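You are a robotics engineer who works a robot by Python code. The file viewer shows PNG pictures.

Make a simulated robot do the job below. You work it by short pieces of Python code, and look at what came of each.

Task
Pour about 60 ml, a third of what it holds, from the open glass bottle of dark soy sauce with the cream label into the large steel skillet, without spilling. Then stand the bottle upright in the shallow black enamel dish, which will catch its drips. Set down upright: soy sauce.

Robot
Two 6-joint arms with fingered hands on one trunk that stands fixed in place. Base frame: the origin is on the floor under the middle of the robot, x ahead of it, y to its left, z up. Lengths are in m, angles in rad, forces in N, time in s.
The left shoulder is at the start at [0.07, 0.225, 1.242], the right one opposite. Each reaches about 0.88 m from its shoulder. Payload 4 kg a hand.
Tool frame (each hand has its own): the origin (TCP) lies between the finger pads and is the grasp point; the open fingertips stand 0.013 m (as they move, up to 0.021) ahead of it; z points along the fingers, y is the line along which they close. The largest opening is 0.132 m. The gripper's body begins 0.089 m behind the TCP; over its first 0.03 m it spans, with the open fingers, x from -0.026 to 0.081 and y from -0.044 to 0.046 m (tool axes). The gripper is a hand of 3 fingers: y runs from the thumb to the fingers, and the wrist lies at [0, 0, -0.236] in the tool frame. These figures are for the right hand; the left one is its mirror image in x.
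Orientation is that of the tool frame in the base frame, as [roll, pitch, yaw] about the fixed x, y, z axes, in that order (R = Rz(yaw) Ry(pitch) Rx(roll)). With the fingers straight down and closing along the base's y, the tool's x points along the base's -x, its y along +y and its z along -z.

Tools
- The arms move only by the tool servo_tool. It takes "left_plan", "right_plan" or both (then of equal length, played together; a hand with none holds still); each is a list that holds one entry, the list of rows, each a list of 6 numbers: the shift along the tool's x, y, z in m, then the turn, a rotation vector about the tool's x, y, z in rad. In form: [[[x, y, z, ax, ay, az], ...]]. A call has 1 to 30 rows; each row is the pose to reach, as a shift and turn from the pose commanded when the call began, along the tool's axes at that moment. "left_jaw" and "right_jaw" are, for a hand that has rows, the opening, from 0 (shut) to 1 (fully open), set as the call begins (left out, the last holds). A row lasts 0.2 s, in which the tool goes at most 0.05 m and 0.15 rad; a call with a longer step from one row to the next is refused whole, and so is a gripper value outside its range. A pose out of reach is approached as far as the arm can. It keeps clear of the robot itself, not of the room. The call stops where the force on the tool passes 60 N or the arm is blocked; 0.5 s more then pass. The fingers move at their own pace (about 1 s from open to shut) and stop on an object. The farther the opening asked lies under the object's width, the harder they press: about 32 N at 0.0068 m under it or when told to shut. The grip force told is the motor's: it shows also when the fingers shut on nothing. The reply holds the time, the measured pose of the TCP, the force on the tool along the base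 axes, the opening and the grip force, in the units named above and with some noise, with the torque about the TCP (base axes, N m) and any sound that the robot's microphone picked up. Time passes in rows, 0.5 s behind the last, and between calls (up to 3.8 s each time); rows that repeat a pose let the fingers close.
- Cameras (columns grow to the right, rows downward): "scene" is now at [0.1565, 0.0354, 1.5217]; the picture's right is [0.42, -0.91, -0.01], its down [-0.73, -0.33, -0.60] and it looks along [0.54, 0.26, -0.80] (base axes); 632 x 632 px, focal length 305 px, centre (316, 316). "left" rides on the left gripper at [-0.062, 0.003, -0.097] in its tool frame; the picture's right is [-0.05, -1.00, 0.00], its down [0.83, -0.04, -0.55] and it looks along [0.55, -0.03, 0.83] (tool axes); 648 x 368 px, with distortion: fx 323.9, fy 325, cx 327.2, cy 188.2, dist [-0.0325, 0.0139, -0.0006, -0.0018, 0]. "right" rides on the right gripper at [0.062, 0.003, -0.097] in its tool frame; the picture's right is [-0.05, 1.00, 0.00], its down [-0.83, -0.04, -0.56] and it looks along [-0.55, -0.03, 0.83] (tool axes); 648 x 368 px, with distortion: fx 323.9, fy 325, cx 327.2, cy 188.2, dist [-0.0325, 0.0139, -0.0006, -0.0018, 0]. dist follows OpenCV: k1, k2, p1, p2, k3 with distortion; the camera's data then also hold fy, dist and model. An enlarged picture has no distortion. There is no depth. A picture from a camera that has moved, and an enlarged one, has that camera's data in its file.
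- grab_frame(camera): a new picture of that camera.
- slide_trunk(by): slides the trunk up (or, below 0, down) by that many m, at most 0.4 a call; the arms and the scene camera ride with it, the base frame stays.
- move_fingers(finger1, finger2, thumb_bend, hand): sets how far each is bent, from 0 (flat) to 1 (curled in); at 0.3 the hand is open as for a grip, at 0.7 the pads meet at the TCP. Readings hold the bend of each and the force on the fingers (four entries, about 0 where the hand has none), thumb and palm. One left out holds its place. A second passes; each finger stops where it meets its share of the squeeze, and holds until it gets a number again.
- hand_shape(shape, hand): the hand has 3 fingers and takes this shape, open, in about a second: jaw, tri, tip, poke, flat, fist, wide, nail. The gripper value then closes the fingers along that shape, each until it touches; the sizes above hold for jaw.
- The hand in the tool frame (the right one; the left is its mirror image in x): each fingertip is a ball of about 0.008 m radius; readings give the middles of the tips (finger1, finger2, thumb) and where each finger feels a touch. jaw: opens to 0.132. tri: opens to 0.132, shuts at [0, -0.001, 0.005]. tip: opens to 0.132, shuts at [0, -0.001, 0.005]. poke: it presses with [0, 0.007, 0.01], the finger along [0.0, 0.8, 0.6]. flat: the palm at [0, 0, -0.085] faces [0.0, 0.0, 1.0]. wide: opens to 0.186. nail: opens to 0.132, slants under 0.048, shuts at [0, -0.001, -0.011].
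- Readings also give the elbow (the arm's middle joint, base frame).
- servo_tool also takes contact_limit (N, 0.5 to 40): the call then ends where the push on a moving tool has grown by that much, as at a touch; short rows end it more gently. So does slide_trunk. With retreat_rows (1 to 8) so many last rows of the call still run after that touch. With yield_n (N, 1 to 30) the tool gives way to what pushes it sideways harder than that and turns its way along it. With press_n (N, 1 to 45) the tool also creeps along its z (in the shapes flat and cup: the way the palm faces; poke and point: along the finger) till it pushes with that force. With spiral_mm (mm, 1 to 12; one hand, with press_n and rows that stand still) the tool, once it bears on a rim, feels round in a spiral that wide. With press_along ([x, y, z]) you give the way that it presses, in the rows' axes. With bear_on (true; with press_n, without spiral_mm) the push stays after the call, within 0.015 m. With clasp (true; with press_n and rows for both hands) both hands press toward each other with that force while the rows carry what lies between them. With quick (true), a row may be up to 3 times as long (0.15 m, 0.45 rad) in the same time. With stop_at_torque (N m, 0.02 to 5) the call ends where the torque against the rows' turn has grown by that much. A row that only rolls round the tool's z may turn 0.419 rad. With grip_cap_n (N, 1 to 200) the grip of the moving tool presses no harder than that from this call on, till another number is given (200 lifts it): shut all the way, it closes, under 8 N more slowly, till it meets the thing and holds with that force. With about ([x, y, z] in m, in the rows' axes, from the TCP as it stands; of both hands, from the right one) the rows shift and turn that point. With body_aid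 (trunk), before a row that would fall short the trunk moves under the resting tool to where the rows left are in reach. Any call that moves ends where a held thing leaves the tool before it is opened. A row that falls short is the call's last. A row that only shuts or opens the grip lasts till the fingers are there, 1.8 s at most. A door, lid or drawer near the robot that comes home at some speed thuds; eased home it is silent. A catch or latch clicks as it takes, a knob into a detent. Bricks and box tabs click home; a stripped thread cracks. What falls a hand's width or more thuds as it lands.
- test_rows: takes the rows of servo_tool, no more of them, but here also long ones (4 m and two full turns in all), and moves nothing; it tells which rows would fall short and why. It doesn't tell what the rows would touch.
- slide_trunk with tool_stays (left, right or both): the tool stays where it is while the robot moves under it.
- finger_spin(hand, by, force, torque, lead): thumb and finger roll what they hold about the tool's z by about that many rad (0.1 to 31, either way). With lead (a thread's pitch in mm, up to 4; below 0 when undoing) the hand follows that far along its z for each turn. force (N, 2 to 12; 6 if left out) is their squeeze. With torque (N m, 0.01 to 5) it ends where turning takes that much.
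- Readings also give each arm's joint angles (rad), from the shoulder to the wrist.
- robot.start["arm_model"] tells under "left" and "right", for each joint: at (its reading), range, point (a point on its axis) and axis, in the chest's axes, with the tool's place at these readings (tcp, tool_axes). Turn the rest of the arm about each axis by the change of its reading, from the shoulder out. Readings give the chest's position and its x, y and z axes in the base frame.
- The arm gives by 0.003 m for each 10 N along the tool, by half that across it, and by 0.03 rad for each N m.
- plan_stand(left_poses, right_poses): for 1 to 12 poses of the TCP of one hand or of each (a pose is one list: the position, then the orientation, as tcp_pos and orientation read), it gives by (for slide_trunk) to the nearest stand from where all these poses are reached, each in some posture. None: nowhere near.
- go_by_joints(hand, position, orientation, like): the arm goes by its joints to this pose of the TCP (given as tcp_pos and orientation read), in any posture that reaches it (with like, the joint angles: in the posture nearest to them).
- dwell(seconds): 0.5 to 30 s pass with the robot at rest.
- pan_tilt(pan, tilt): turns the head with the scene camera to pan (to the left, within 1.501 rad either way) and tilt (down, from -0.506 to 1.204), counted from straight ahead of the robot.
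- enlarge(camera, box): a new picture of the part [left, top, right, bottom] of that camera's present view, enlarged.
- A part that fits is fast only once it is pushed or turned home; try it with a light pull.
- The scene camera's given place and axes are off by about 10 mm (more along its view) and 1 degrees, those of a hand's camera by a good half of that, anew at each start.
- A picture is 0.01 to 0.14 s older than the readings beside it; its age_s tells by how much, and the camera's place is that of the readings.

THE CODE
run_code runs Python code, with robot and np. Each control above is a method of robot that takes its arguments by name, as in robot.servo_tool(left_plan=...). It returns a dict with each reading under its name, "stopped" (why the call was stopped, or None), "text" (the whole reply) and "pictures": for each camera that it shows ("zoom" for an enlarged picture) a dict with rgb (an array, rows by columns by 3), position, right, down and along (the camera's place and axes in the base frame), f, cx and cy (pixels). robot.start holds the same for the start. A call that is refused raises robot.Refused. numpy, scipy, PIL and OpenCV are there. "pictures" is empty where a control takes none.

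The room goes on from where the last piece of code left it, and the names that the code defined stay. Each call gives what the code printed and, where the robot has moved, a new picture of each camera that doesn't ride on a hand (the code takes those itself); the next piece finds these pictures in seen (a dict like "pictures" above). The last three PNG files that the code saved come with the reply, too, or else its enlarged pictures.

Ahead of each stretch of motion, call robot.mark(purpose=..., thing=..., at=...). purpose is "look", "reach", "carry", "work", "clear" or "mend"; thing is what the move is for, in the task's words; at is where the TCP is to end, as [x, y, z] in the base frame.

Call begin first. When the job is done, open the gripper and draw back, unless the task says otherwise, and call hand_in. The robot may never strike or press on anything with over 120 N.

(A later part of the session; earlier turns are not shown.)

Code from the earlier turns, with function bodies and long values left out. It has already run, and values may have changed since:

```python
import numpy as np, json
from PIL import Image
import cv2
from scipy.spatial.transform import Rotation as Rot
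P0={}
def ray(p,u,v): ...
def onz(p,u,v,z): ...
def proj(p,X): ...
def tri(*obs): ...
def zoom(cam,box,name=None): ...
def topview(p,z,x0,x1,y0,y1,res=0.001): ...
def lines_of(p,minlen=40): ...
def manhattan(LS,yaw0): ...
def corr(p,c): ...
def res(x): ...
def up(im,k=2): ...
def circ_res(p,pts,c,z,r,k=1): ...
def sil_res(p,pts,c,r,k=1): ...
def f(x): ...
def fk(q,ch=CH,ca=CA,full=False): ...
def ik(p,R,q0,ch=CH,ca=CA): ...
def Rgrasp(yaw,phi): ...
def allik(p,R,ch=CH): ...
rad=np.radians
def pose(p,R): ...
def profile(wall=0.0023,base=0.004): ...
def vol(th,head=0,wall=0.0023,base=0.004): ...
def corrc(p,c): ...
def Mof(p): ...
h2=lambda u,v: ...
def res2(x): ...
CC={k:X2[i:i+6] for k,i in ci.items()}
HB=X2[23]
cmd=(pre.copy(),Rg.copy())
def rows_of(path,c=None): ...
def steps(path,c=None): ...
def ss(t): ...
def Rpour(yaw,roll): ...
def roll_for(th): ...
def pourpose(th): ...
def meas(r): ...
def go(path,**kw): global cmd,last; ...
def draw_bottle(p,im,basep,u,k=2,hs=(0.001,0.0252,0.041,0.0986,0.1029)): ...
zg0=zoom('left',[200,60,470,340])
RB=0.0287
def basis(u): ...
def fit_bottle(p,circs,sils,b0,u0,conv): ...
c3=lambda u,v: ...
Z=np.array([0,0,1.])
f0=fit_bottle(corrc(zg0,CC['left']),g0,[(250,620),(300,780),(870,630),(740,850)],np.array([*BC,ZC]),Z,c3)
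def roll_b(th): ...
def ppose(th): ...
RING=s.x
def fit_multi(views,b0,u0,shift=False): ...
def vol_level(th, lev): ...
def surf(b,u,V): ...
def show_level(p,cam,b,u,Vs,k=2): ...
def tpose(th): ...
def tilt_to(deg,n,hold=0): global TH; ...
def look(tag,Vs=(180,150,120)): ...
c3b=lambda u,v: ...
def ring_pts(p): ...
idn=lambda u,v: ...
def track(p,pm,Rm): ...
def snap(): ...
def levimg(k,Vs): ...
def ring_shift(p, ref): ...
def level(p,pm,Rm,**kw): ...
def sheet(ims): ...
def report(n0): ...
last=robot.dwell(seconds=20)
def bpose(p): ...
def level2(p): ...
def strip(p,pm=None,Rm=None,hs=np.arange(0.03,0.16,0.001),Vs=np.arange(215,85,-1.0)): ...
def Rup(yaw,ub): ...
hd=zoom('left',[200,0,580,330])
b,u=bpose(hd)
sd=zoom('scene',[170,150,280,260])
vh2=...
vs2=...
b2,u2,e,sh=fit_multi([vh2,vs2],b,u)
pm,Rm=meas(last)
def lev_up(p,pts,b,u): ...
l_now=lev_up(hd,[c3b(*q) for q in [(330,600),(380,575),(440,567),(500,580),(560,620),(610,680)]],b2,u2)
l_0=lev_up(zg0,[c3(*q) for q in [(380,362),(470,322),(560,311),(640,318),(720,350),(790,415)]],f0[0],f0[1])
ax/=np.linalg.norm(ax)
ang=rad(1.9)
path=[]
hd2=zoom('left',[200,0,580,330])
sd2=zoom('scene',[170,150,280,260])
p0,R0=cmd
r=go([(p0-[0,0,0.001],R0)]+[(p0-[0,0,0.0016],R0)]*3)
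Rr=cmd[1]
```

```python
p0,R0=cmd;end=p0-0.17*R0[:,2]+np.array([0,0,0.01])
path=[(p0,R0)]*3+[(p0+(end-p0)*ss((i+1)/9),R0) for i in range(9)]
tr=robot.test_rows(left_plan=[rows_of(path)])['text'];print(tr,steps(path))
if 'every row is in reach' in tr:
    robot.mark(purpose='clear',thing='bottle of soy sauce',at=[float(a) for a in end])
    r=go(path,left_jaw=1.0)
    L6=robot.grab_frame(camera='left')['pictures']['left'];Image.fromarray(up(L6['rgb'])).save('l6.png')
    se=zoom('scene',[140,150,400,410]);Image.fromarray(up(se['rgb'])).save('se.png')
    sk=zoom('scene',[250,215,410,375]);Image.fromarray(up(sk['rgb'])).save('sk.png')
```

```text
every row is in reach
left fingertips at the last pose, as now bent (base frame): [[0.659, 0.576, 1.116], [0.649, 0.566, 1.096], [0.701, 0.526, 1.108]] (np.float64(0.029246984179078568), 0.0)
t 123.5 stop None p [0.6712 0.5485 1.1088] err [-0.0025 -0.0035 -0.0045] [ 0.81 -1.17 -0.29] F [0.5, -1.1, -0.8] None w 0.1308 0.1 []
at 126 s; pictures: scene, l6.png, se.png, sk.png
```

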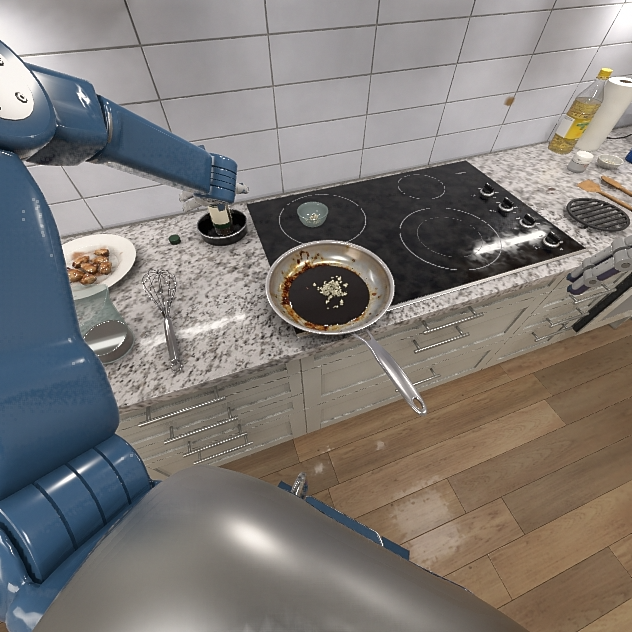

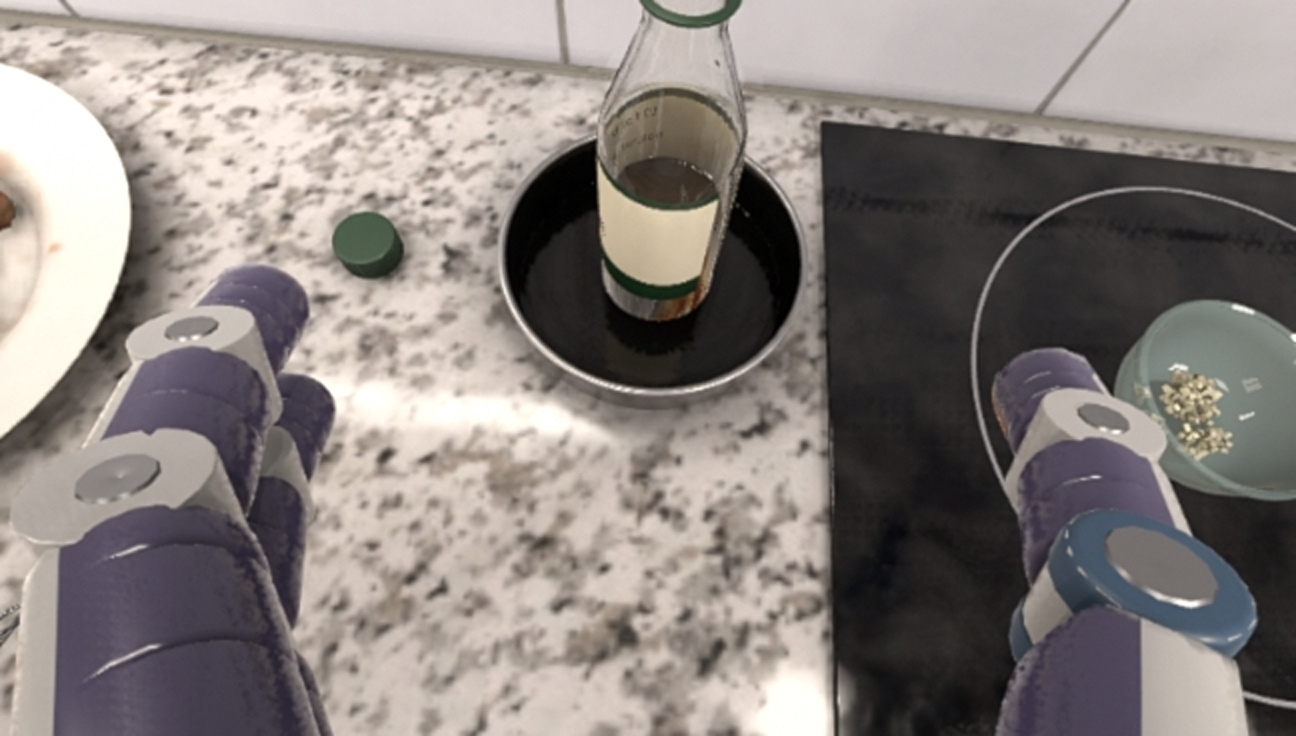

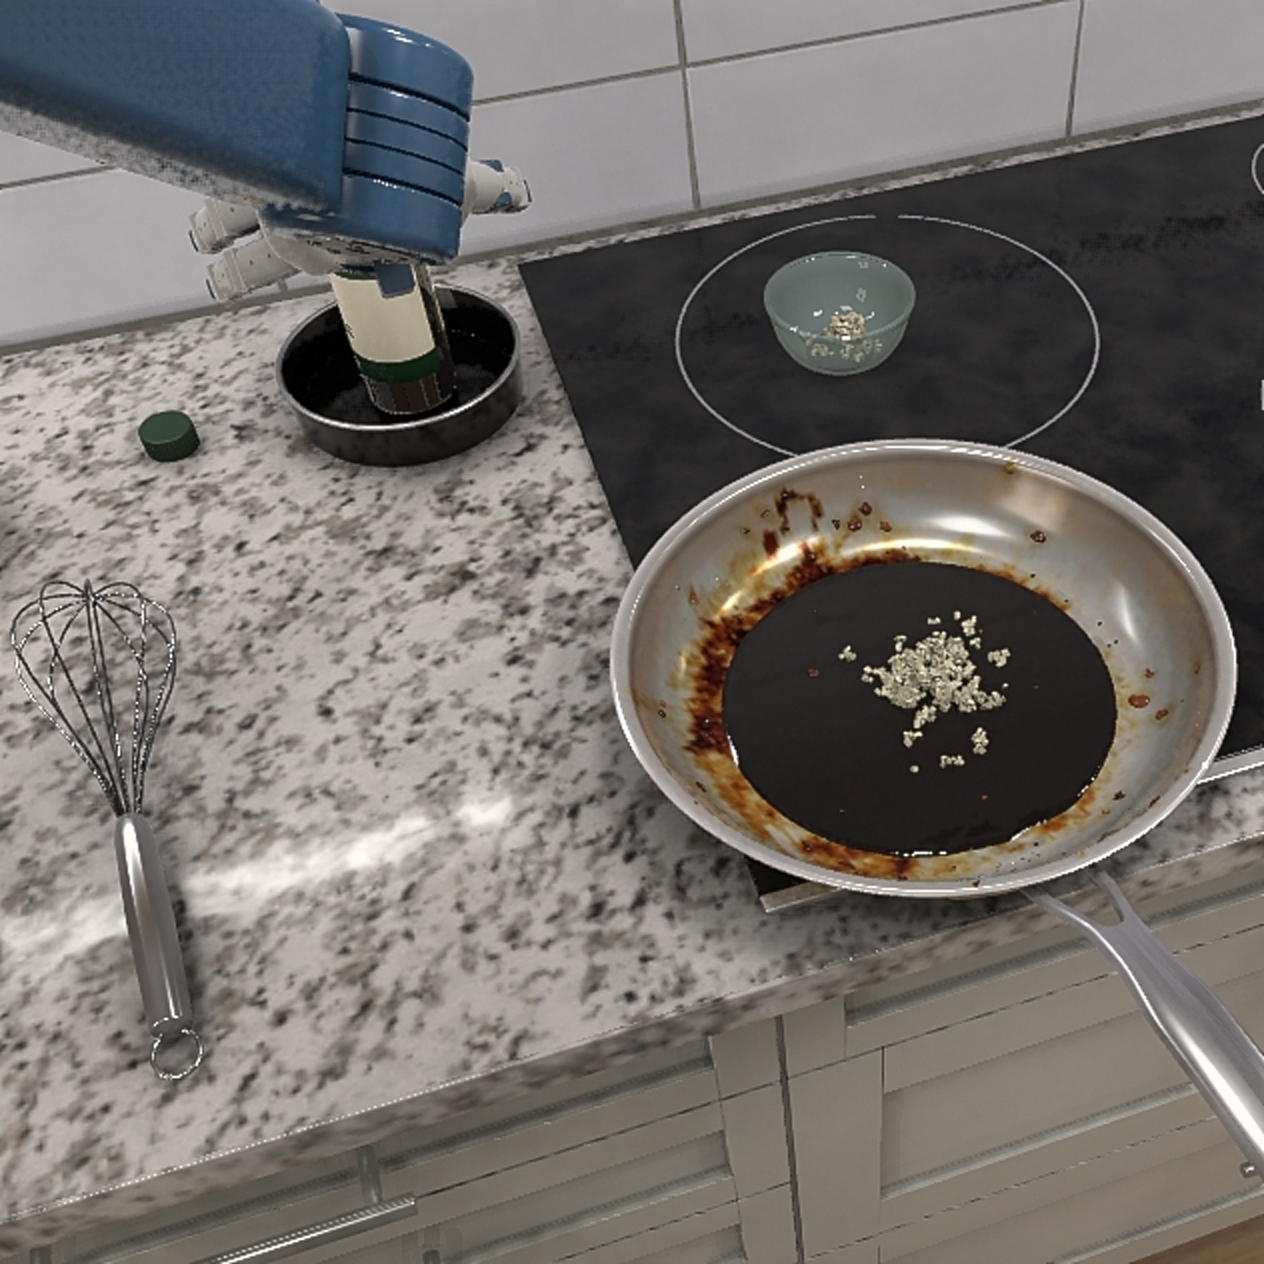

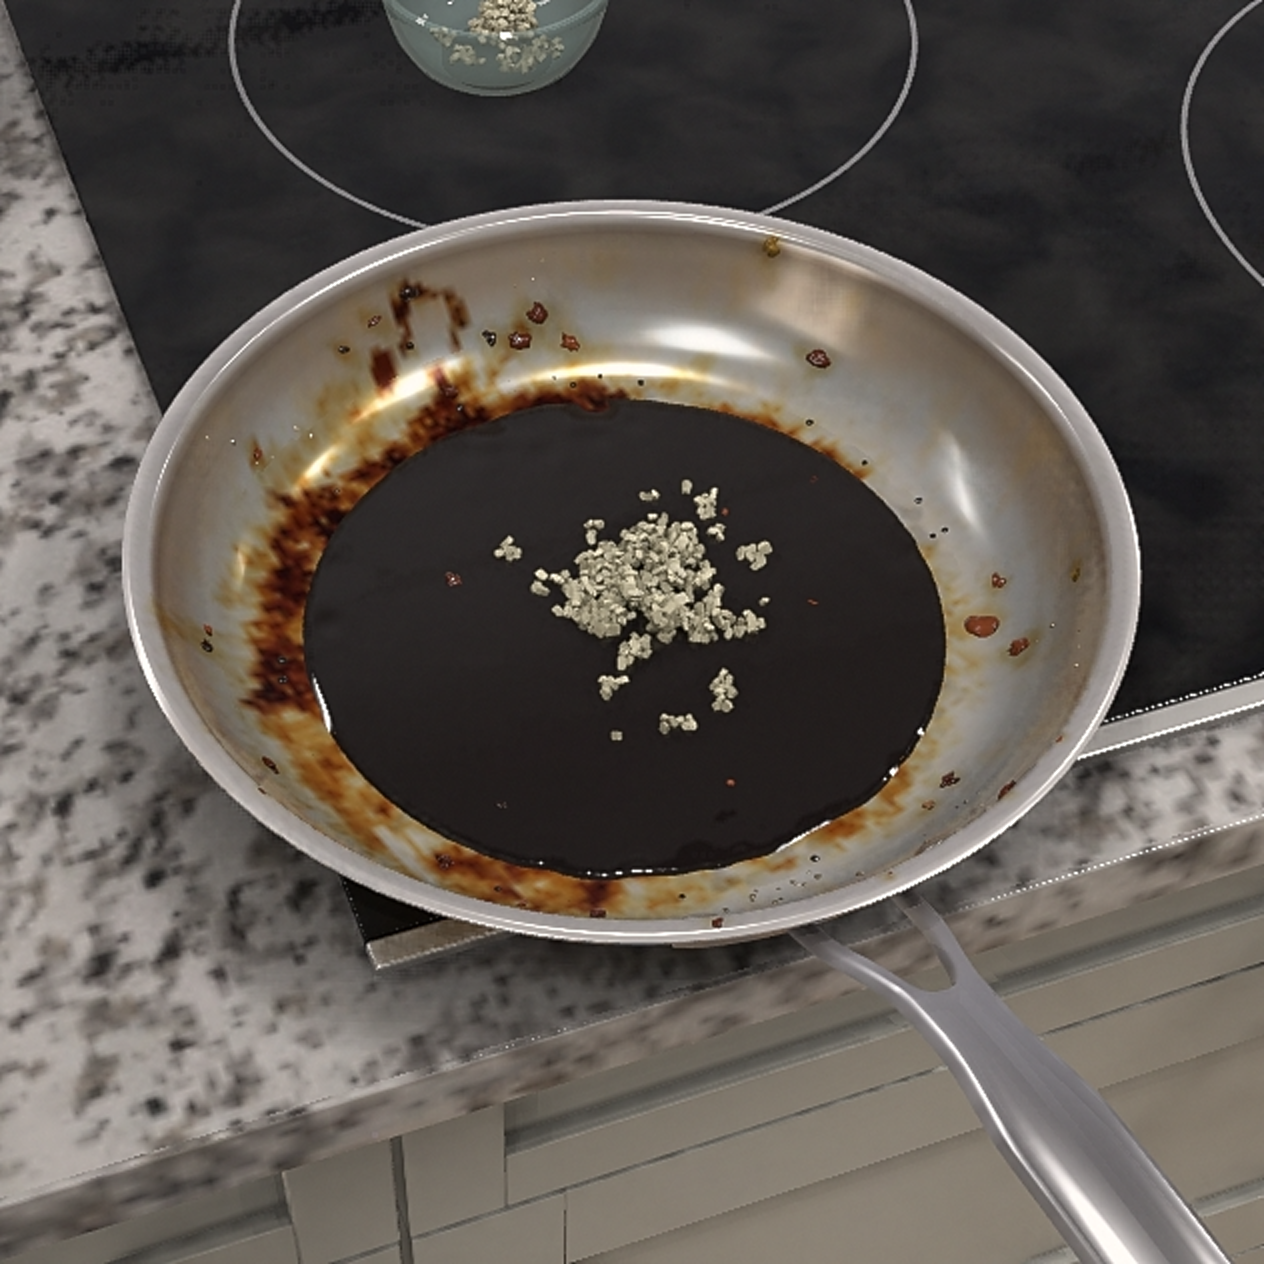

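```python
now=robot.grab_frame(camera='scene')['pictures']['scene']
a=cv2.GaussianBlur(P0['scene']['rgb'].astype(np.float32),(0,0),1);c=cv2.GaussianBlur(now['rgb'].astype(np.float32),(0,0),1)
c*=np.median(a[330:420,180:300])/np.median(c[330:420,180:300])
Image.fromarray(up(np.clip(np.abs(a-c)*4,0,255).astype(np.uint8)[130:520,40:632])).save('diff.png')
zf=zoom('left',[230,0,560,240]);Image.fromarray(up(zf['rgb'])).save('zf.png')
```

```text
at 131 s; pictures: diff.png, zf.png
```

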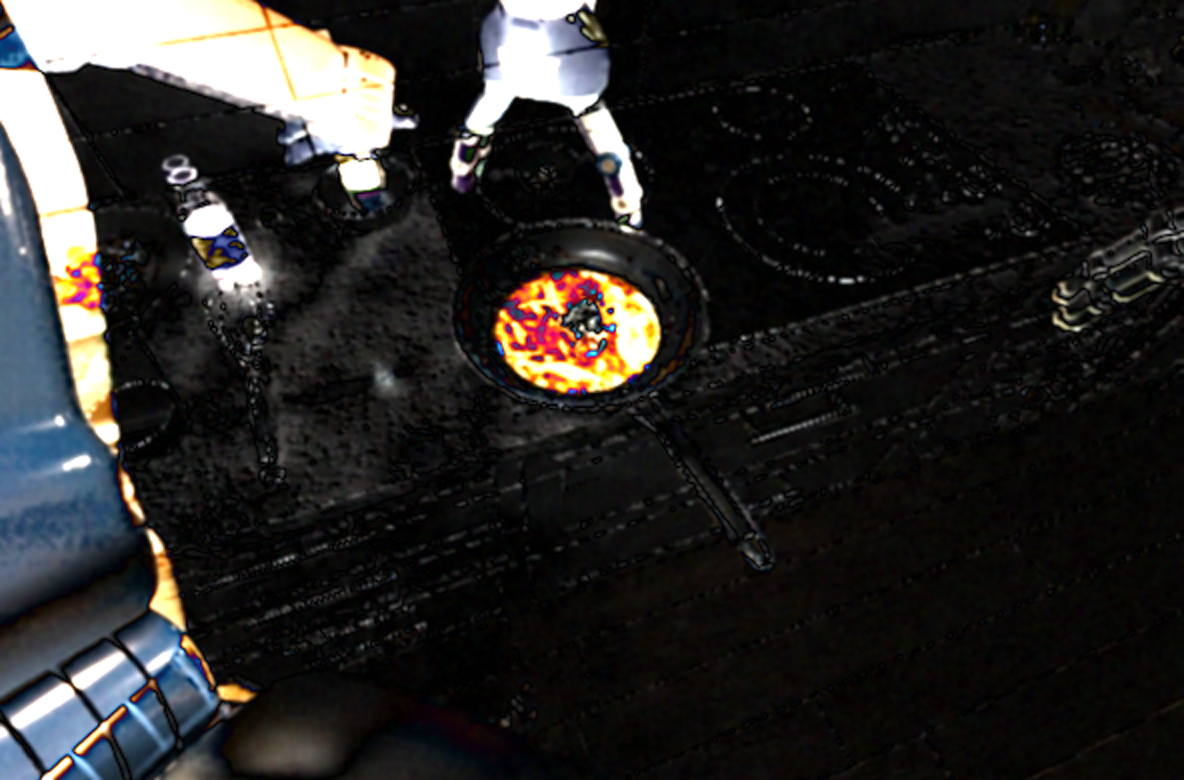

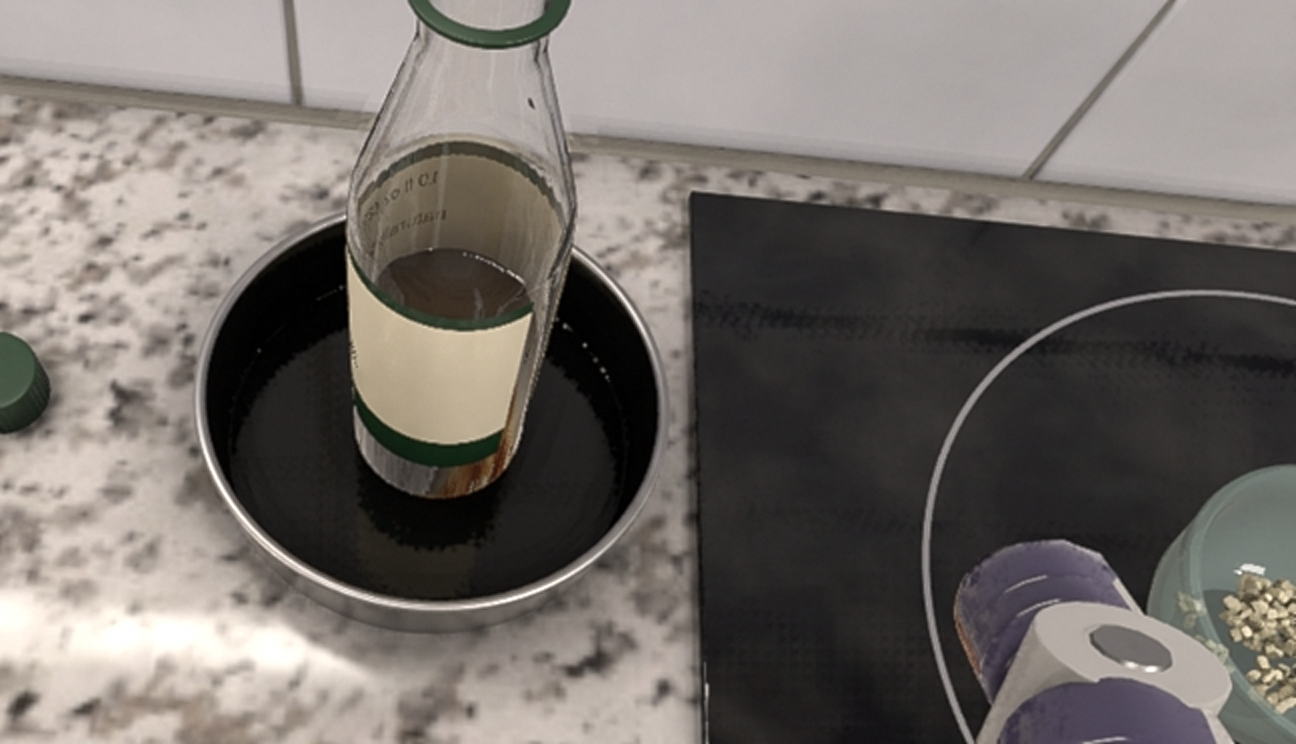

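Request:
hand_in()

```text
Handed in.
```

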